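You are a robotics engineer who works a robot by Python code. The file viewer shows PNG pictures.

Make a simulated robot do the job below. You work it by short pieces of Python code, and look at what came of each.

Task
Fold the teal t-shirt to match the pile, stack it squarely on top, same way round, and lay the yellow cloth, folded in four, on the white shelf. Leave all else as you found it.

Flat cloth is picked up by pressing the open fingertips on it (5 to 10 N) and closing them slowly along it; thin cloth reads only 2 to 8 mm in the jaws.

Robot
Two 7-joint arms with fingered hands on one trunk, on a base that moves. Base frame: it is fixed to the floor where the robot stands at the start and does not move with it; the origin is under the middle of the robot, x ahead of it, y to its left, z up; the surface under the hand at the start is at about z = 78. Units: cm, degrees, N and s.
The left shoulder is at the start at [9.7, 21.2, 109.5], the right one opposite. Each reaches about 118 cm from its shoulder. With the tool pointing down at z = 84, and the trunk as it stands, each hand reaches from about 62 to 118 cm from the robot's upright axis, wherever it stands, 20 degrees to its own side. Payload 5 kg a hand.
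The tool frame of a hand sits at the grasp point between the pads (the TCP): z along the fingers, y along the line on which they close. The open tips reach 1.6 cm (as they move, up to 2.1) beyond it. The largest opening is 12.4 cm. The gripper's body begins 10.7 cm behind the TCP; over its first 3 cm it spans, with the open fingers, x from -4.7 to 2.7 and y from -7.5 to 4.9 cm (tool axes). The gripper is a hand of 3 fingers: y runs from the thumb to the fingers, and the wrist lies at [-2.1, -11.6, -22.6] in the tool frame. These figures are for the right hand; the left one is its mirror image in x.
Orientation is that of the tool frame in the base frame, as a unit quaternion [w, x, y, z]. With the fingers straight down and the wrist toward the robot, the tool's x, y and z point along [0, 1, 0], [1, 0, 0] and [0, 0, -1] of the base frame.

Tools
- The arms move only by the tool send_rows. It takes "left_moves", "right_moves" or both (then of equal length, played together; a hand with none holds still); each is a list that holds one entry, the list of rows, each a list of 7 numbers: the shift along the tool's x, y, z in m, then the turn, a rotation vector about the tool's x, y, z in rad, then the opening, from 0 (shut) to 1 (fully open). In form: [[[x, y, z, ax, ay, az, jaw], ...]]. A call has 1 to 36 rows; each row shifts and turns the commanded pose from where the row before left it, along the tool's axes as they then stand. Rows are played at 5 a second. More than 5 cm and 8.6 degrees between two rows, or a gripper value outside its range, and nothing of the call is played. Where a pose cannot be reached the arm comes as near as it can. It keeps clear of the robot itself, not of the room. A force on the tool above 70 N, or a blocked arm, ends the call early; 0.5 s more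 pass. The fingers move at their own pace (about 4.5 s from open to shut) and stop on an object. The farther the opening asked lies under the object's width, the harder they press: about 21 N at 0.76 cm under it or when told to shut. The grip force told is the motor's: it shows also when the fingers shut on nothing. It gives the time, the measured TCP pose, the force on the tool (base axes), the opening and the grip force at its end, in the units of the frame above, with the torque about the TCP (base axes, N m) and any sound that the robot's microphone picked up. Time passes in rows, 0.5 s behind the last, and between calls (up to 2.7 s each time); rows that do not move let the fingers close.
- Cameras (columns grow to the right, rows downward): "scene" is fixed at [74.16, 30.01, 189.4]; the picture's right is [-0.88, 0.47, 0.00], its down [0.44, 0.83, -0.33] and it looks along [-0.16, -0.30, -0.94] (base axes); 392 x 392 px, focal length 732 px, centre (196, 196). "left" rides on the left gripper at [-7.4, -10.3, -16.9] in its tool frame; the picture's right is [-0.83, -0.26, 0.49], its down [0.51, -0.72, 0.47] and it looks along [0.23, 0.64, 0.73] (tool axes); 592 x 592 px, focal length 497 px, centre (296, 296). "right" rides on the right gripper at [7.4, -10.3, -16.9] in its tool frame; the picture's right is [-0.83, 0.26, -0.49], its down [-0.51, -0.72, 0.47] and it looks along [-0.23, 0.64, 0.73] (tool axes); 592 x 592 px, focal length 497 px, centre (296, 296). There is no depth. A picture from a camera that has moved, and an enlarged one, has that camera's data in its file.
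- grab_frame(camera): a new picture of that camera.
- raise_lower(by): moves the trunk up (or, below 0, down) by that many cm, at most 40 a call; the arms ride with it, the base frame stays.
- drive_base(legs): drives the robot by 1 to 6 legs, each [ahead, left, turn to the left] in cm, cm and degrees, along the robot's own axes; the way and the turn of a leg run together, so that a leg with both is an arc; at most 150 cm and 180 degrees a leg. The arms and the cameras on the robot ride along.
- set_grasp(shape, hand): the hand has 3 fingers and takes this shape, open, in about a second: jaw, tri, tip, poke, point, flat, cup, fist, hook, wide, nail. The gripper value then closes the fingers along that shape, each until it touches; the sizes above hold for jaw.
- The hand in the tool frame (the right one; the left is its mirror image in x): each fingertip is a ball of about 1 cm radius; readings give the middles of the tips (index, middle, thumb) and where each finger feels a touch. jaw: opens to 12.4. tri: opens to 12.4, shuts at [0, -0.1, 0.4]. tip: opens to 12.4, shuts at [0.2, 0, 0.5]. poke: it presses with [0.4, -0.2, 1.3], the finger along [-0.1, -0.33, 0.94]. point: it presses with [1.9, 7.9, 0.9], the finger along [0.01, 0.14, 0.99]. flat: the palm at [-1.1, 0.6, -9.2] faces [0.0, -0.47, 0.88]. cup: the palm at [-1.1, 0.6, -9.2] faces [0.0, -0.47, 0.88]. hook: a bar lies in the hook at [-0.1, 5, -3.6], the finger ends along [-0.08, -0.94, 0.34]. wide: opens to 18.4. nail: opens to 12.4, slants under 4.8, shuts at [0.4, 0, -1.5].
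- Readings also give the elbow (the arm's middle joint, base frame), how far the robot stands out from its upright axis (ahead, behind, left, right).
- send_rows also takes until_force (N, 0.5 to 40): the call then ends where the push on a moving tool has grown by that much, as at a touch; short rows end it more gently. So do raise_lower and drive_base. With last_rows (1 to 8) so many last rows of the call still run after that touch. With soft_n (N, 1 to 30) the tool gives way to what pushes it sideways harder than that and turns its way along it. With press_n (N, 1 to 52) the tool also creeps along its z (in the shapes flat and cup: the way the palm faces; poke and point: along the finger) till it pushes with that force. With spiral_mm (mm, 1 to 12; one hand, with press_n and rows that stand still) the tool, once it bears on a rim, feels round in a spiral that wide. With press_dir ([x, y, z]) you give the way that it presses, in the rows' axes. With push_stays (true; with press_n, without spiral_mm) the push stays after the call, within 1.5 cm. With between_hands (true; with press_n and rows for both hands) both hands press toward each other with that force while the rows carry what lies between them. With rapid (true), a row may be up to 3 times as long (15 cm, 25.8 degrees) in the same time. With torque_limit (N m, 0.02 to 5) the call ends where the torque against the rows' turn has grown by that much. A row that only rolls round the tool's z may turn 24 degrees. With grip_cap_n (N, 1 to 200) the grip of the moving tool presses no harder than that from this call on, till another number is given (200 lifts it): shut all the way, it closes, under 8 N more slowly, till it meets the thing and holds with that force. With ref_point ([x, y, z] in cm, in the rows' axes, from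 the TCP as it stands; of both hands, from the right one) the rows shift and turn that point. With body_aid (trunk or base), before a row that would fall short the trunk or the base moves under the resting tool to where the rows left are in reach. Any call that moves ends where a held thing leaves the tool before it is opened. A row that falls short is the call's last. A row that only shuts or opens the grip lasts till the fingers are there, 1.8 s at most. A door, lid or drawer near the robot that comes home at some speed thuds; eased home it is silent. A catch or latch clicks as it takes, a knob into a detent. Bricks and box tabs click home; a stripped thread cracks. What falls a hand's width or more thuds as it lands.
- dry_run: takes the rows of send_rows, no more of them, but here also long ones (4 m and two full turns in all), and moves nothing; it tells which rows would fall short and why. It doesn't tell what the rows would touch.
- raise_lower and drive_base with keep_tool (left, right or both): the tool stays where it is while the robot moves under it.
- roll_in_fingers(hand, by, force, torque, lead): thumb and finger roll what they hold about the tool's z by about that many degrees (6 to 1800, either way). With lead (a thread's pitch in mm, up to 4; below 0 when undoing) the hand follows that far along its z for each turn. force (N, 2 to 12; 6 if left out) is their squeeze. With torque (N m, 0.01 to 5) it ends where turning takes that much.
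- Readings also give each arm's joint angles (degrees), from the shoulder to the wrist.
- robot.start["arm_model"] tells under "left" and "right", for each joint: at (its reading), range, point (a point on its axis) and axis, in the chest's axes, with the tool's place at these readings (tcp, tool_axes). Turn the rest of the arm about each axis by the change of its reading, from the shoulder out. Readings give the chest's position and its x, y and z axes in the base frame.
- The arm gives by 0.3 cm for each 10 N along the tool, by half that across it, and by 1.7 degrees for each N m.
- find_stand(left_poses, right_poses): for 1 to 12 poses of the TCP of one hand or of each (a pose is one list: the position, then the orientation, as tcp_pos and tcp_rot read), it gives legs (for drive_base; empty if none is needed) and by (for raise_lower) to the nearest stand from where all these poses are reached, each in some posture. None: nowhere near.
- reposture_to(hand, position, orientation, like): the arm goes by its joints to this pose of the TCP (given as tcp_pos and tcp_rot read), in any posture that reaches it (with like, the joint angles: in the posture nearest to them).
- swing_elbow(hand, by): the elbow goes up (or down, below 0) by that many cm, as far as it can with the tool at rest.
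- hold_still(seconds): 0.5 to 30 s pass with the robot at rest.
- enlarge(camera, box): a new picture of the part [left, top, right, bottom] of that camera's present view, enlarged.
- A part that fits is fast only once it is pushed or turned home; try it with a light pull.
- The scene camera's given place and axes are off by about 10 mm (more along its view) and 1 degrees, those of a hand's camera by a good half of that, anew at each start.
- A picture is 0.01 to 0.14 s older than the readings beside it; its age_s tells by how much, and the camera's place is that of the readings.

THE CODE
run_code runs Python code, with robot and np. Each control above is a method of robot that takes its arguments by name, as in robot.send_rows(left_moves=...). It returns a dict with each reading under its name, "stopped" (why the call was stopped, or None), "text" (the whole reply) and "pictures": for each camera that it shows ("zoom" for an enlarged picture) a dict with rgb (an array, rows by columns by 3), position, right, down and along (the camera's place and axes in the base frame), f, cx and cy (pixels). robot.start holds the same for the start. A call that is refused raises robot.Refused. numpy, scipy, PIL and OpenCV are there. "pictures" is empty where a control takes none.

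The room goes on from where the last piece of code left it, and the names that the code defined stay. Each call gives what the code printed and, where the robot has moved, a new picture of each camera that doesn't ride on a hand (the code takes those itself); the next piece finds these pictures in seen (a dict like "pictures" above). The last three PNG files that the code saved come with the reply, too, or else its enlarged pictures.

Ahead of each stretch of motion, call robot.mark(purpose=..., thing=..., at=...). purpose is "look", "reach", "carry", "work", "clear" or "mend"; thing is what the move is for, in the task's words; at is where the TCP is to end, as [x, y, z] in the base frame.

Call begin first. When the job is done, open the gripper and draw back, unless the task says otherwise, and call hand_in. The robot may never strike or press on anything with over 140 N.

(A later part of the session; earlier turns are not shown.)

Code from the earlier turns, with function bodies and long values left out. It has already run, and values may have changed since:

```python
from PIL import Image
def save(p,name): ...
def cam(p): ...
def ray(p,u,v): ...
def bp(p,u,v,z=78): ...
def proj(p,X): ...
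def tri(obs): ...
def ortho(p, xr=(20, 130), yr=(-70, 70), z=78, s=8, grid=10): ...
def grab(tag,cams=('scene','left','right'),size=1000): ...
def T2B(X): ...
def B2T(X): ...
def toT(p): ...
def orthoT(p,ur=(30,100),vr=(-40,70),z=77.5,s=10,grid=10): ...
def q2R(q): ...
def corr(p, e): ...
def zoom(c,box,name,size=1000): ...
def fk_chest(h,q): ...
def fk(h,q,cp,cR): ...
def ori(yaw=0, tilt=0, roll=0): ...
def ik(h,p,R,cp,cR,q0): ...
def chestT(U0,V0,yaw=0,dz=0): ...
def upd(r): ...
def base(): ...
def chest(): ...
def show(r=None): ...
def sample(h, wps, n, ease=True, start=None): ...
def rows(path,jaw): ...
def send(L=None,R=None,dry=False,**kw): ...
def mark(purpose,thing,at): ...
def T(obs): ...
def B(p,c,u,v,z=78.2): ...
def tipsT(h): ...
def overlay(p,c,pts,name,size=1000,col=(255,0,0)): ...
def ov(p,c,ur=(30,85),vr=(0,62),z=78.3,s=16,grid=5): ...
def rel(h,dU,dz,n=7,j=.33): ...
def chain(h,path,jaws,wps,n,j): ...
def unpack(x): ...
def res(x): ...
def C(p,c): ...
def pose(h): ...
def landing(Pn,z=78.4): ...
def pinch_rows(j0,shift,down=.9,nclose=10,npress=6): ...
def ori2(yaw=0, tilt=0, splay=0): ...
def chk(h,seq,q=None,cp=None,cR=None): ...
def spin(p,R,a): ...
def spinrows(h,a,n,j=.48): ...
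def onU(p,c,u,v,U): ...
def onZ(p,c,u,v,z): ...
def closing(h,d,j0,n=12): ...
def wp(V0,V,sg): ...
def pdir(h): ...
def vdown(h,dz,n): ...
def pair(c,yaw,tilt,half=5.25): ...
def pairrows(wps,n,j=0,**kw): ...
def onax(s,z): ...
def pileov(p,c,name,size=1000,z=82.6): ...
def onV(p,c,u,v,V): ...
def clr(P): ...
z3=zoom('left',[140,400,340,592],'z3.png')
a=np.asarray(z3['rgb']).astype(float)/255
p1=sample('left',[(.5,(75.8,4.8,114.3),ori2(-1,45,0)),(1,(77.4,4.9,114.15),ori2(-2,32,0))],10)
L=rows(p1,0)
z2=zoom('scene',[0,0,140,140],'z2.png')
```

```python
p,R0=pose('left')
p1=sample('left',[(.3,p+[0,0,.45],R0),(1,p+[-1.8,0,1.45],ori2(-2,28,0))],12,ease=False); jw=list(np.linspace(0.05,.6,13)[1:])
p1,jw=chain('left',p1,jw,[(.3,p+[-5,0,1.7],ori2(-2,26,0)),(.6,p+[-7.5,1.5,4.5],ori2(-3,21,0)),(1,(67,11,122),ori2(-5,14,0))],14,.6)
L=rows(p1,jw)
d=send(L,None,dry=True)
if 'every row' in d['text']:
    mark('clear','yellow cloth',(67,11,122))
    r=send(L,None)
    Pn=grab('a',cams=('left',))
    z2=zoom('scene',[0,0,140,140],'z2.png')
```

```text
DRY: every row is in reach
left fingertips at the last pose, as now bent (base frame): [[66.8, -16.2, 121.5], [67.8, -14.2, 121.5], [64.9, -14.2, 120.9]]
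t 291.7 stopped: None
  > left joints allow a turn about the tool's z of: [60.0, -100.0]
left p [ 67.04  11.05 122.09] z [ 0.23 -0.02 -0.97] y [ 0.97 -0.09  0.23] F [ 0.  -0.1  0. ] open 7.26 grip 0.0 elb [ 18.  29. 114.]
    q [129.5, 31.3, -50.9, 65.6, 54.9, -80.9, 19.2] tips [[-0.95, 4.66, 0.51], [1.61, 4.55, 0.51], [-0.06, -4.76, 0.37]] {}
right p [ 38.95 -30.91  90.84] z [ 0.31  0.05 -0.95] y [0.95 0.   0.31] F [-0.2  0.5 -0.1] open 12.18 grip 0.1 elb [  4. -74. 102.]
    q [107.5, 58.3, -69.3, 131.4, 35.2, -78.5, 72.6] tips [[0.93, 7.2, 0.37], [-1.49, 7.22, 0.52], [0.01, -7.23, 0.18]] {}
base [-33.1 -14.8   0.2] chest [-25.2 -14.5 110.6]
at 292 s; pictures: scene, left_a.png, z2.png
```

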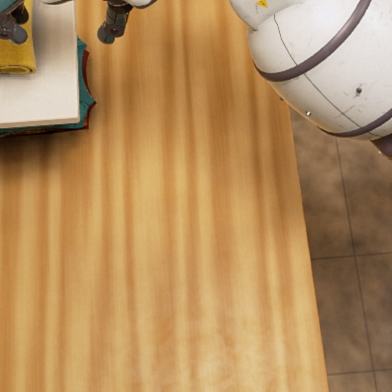

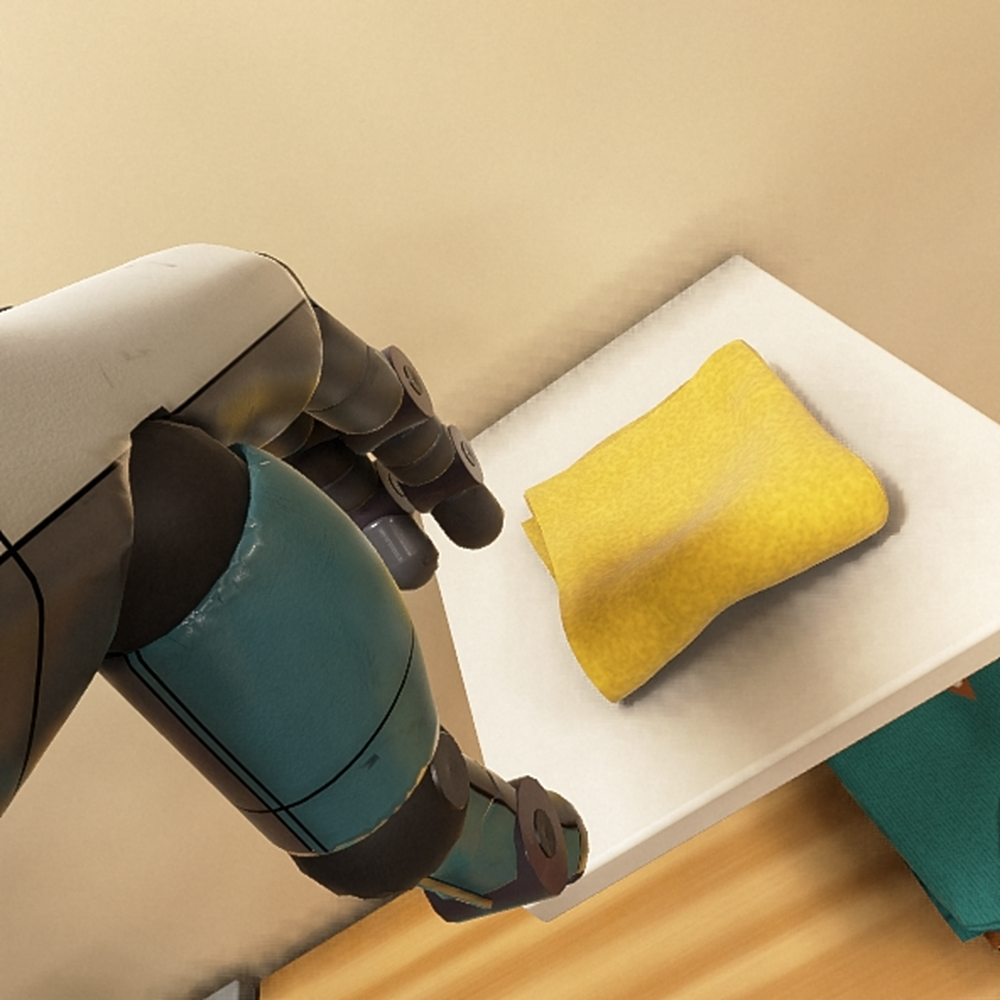

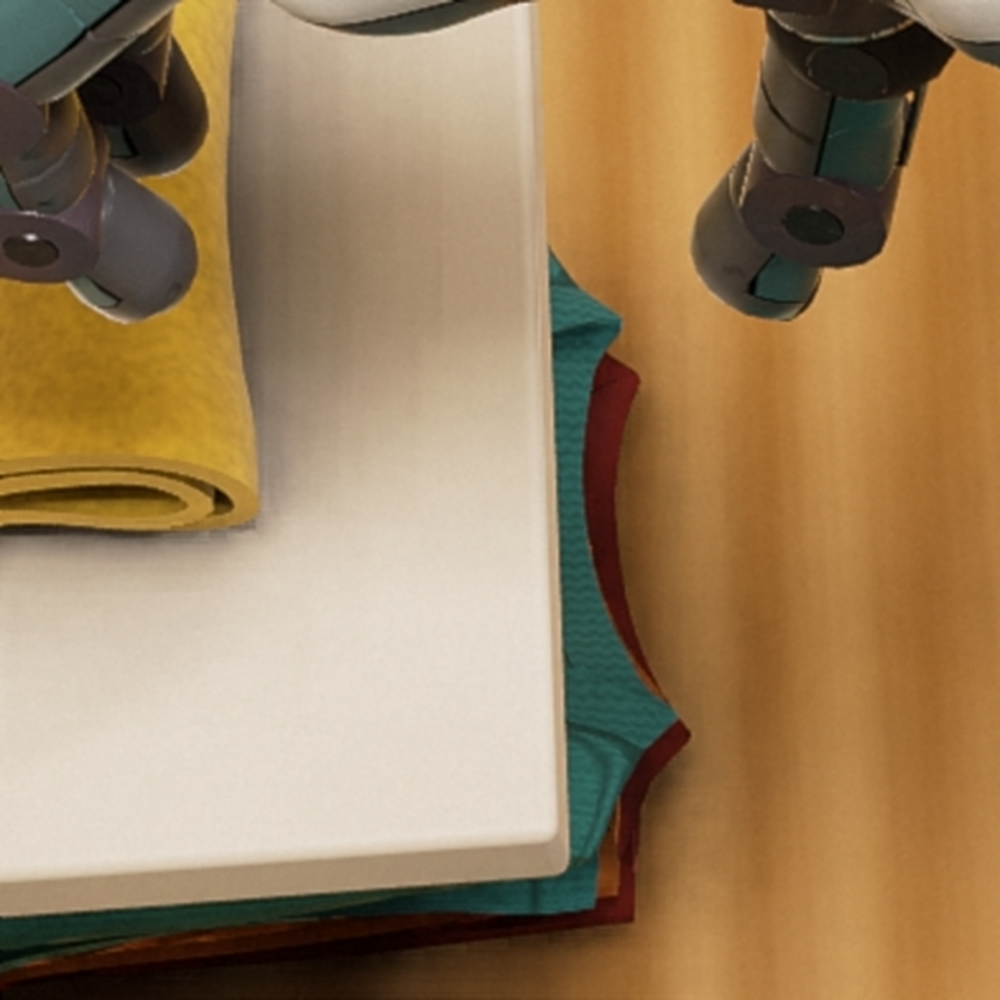

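```python
z3=zoom('left',[295,185,545,435],'z3.png')
z4=zoom('scene',[0,30,66,96],'z4.png')
Pl=Pn['left']
for nm,u,v,z in[('far-left top',525,496,113),('far-left low',523,528,111.8),('far right',740,340,113.3),('near right',887,510,112.5),('near left',617,700,112),('far mid',640,415,113),('near mid',730,603,112)]: print(nm,B(Pl,'left',u,v,z))
print('shelf',B(Pl,'left',738,254,111.2),B(Pl,'left',470,435,111.2),B(Pl,'left',445,620,111.2),B(Pl,'left',800,750,111.2))
Image.fromarray(ov(Pl,'left',ur=(64,96),vr=(-10,19),z=112.6,s=30)).save('ortho.png')
```

```text
far-left top [ 84.8  10.2 113. ]
far-left low [ 84.4  11.3 111.8]
far right [ 85.2  -2.3 113.3]
near right [ 72.5  -1.4 112.5]
near left [ 72.   10.4 112. ]
far mid [ 85.1   3.5 113. ]
near mid [ 73.1   5.  112. ]
shelf [ 95.6  -6.6 111.2] [ 96.1  12.2 111.2] [ 82.5  16.8 111.2] [ 67.1   5.8 111.2]
at 292 s; pictures: z3.png, z4.png, ortho.png
```

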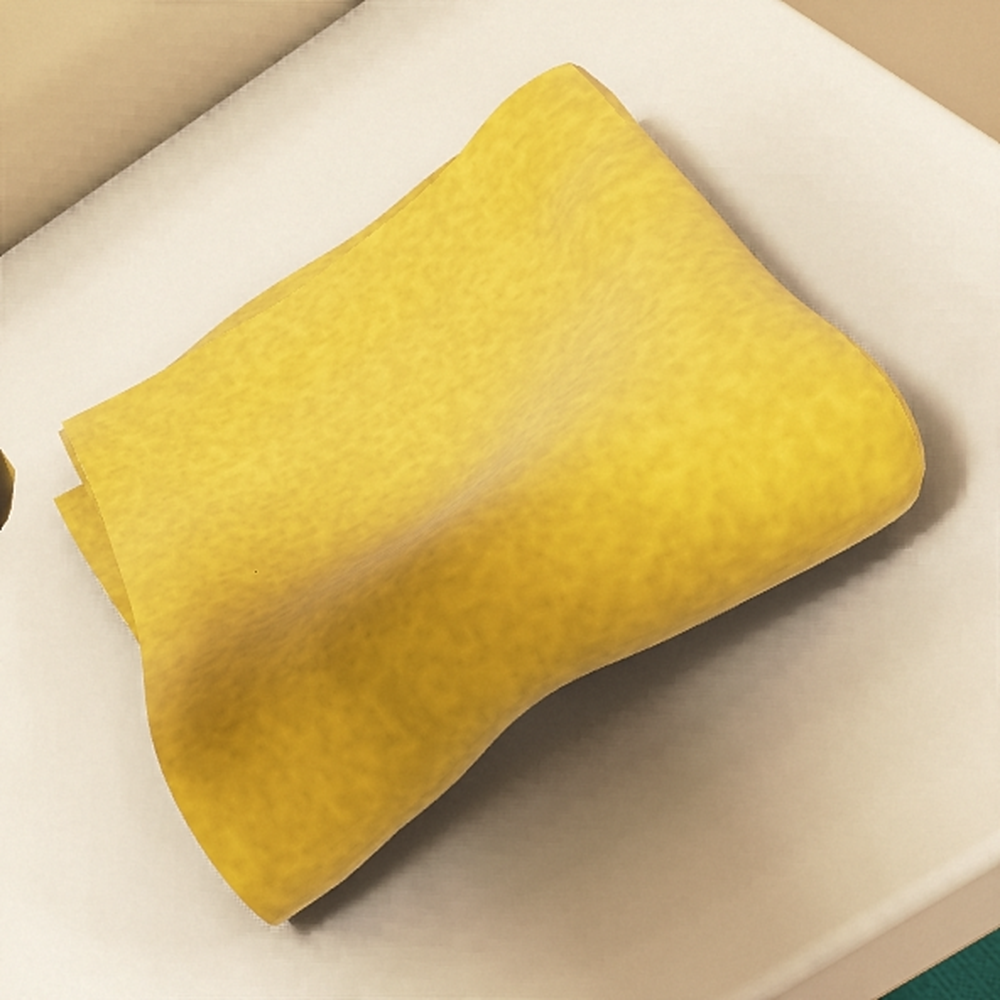

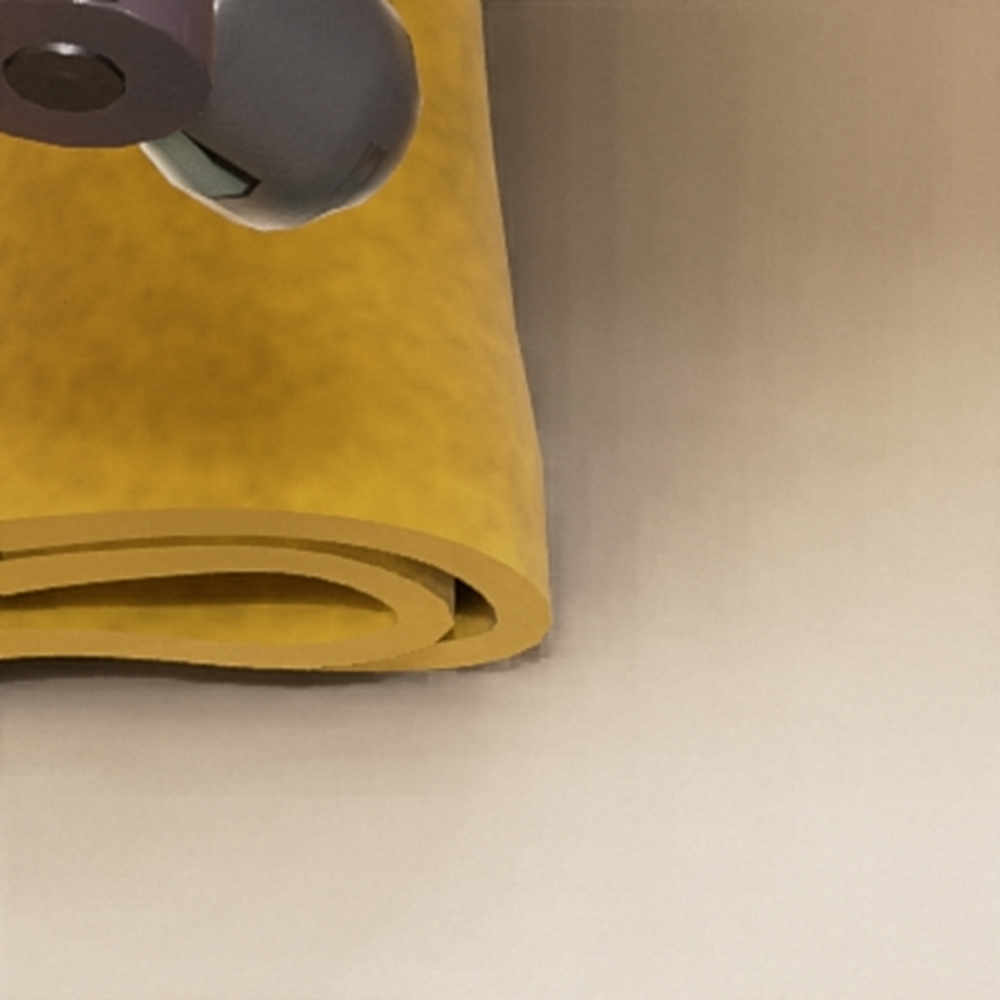

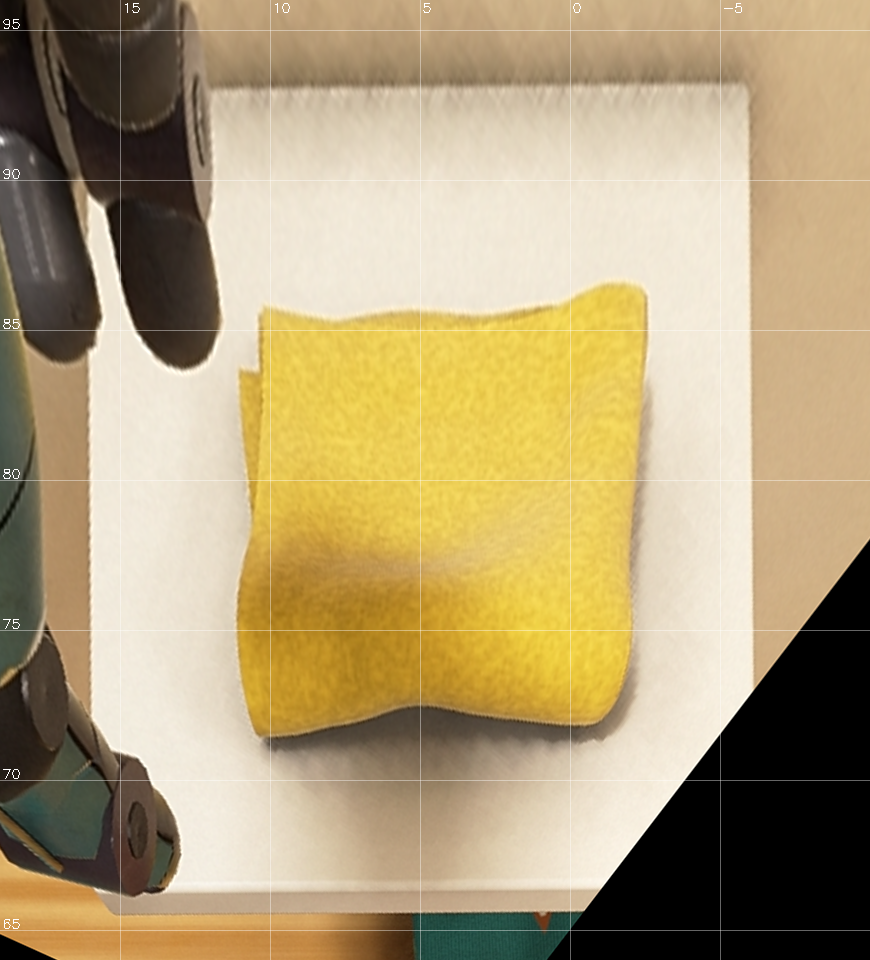

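```python
b=B(z4,'scene',400,670,111.25); print(b,[onV(z4,'scene',u,v,b[1]).tolist() for u,v in[(220,508),(0,520),(550,615),(0,655)]])
p,R0=pose('left')
p1=sample('left',[(.5,(57,16,118),ori2(-10,16,0)),(1,(45,20,104),ori2(-16,20,0))],16)
L=rows(p1,np.r_[np.linspace(.6,1,12),[1]*4])
d=send(L,None,dry=True)
if 'every row' in d['text']:
    mark('clear','yellow cloth',(45,20,104))
    r=send(L,None)
    Pn=grab('a')
```

```text
[ 73.1  11.  111.2] [[73.9, 11.0, 113.9], [75.6, 11.0, 114.0], [71.8, 11.0, 111.9], [76.1, 11.0, 111.9]]
DRY: every row is in reach
left fingertips at the last pose, as now bent (base frame): [[52.4, -2.1, 104.7], [53.9, -0.1, 104.6], [45.9, 4.2, 101.6]]
t 295.3 stopped: None
  > left joints allow a turn about the tool's z of: [190.0, -140.0]
left p [ 45.03  20.   103.88] z [ 0.33 -0.09 -0.94] y [ 0.9  -0.25  0.35] F [-0.3  0.1  0. ] open 11.79 grip 0.0 elb [ -5.  51. 103.]
    q [97.4, 69.0, -41.0, 113.7, 66.3, -61.4, 25.3] tips [[-0.86, 7.14, 0.37], [1.58, 7.1, 0.47], [-0.07, -7.29, 0.22]] {}
right p [ 38.95 -30.91  90.83] z [ 0.31  0.05 -0.95] y [0.95 0.   0.31] F [-0.2  0.8  0. ] open 12.18 grip 0.1 elb [  4. -74. 102.]
    q [107.4, 58.3, -69.3, 131.4, 35.2, -78.5, 72.6] tips [[0.93, 7.2, 0.37], [-1.49, 7.22, 0.52], [0.01, -7.23, 0.18]] {}
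base [-33.1 -14.8   0.2] chest [-25.2 -14.5 110.6]
at 297 s; pictures: scene, scene_a.png, left_a.png, right_a.png
```

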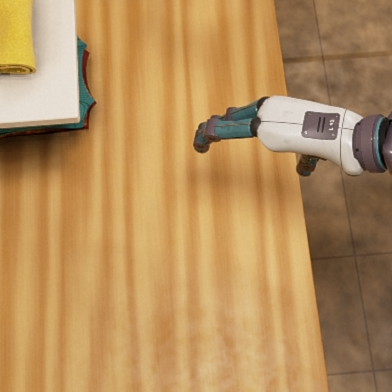

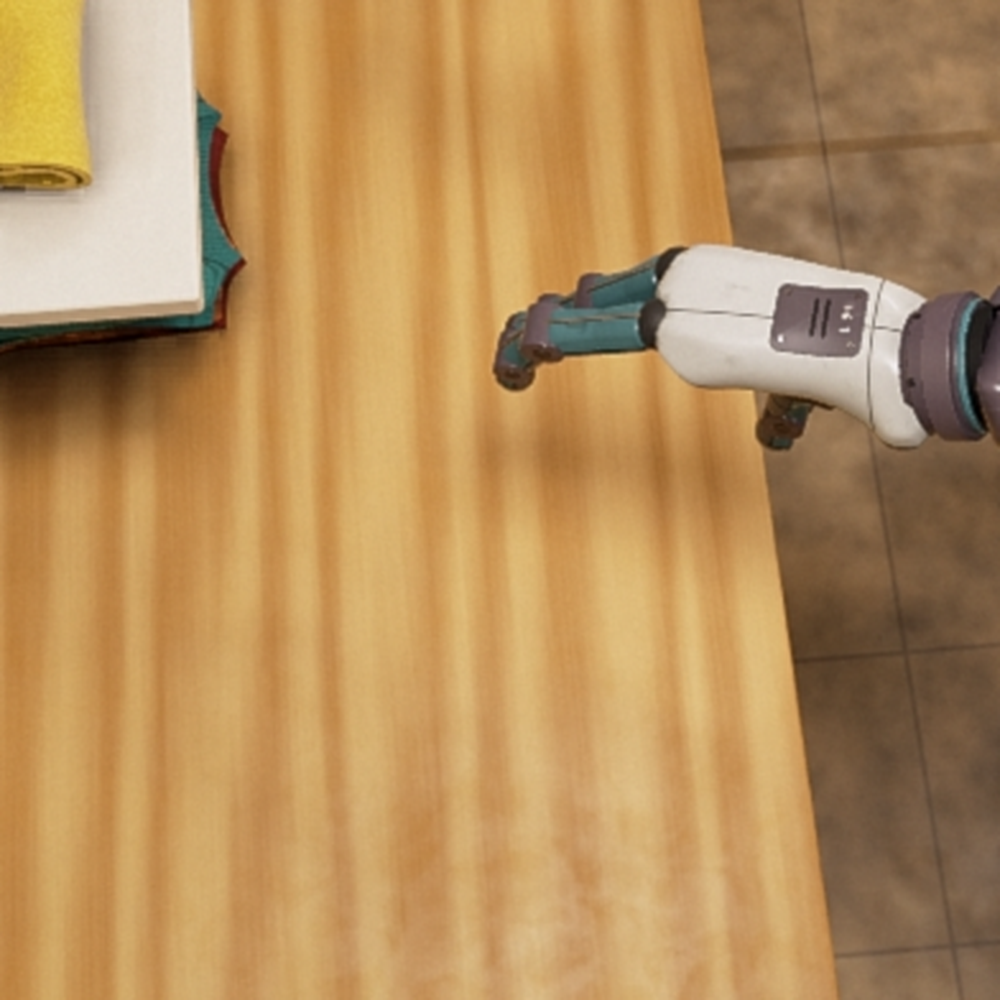

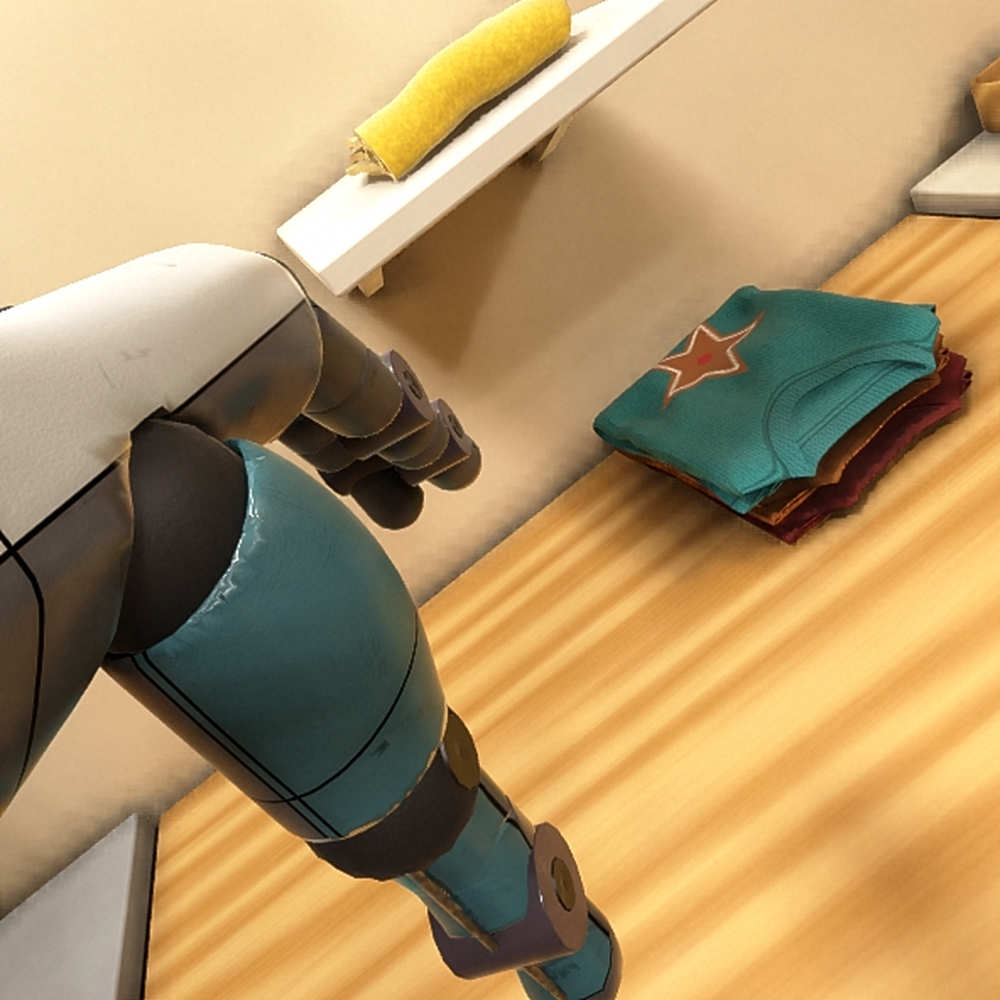

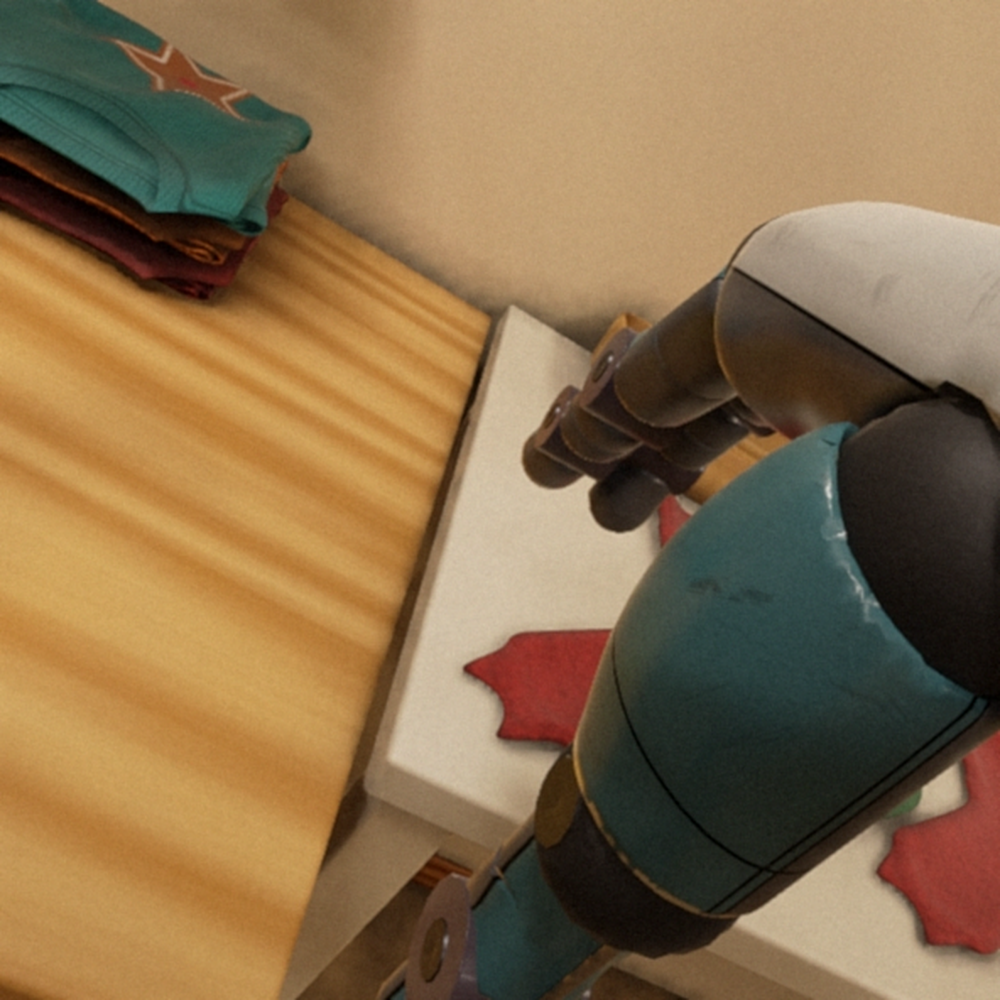

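```python
z3=zoom('left',[180,50,270,140],'z3.png')
z4=zoom('left',[180,0,360,180],'z4.png')
z5=zoom('left',[340,130,590,380],'z5.png')
```

```text
at 301 s; pictures: z3.png, z4.png, z5.png
```

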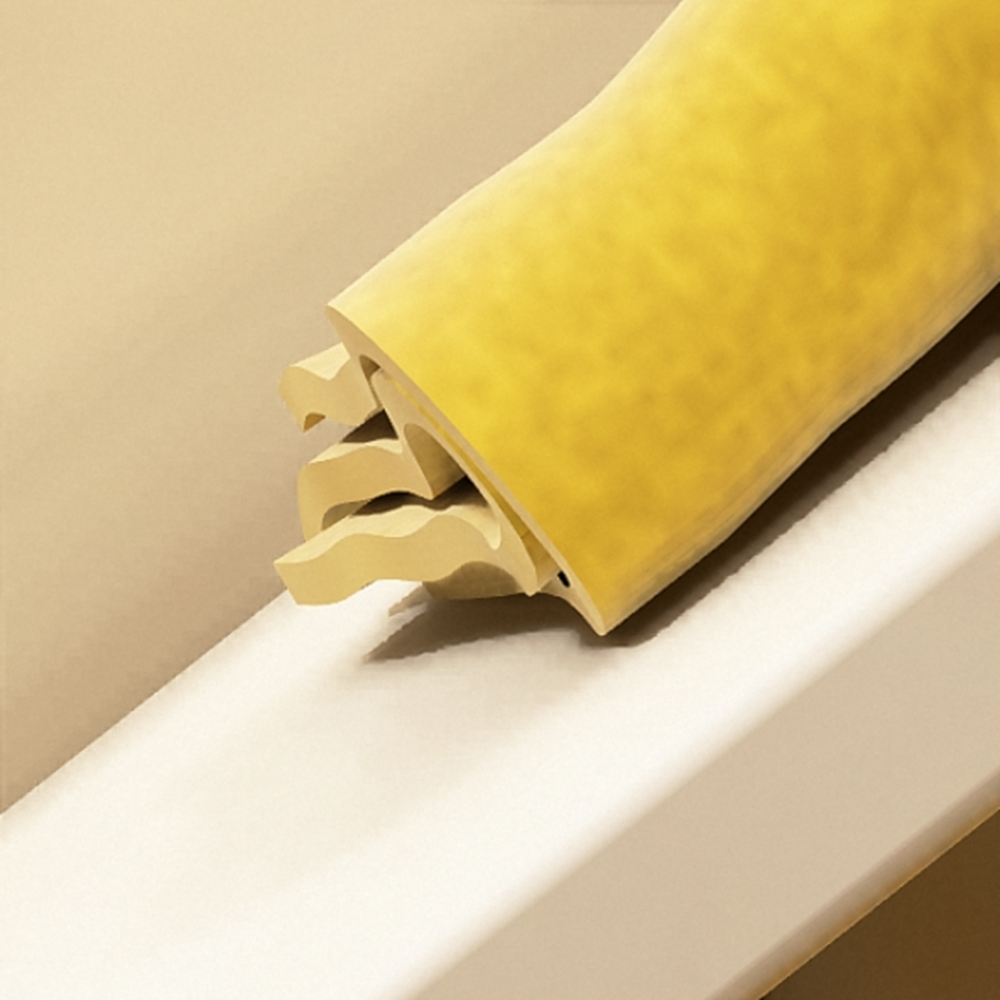

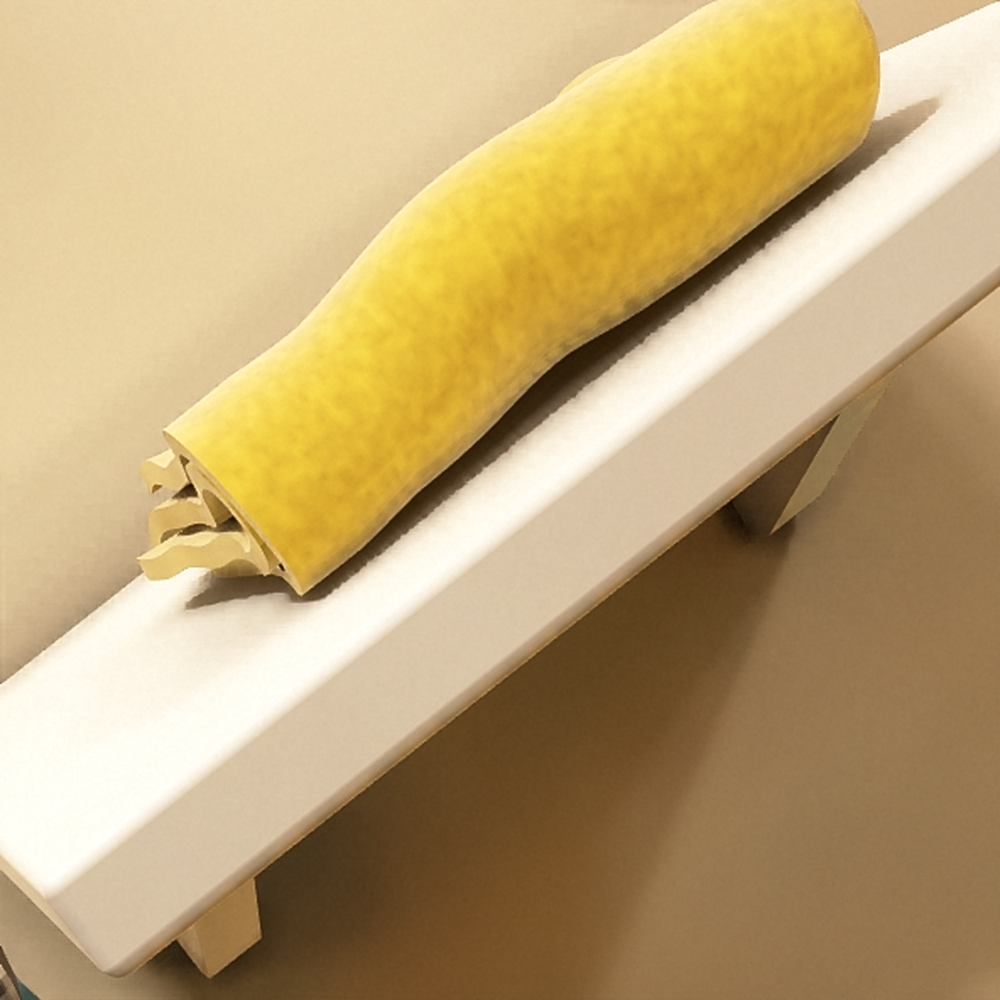

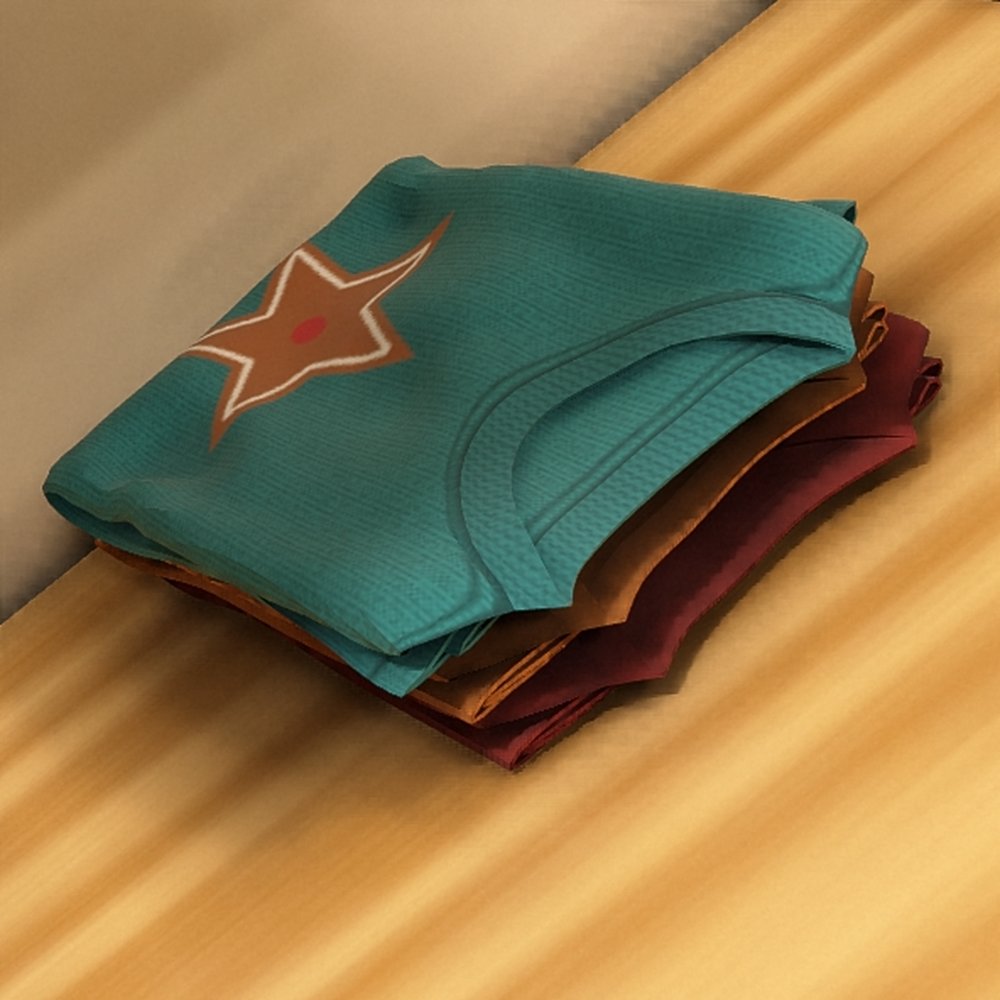

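```python
for nm,u,v,U_ in[('top left',166,430,75.3),('top',300,325,75.3),('top mid',420,192,75.3),('top',560,92,75.3),('top right',690,5,75),('bottom left',303,594,72.3),('bottom mid',560,358,73.6),('bottom right',865,140,73.3),('shelf front top edge',500,545,67.0)]:
    print(nm,onU(z4,'left',u,v,U_))
```

```text
top left [ 75.3  10.6 113.9]
top [ 75.3   7.9 113.9]
top mid [ 75.3   5.1 114.3]
top [ 75.3   2.3 114.2]
top right [ 7.500e+01 -1.000e-01  1.141e+02]
bottom left [ 72.3  10.7 111. ]
bottom mid [ 73.6   5.  111.3]
bottom right [ 73.3  -0.9 111.1]
shelf front top edge [ 67.    8.9 110.6]
at 301 s; pictures: none, as the robot has not moved
```

Request:
hand_in()

```text
Handed in.
```

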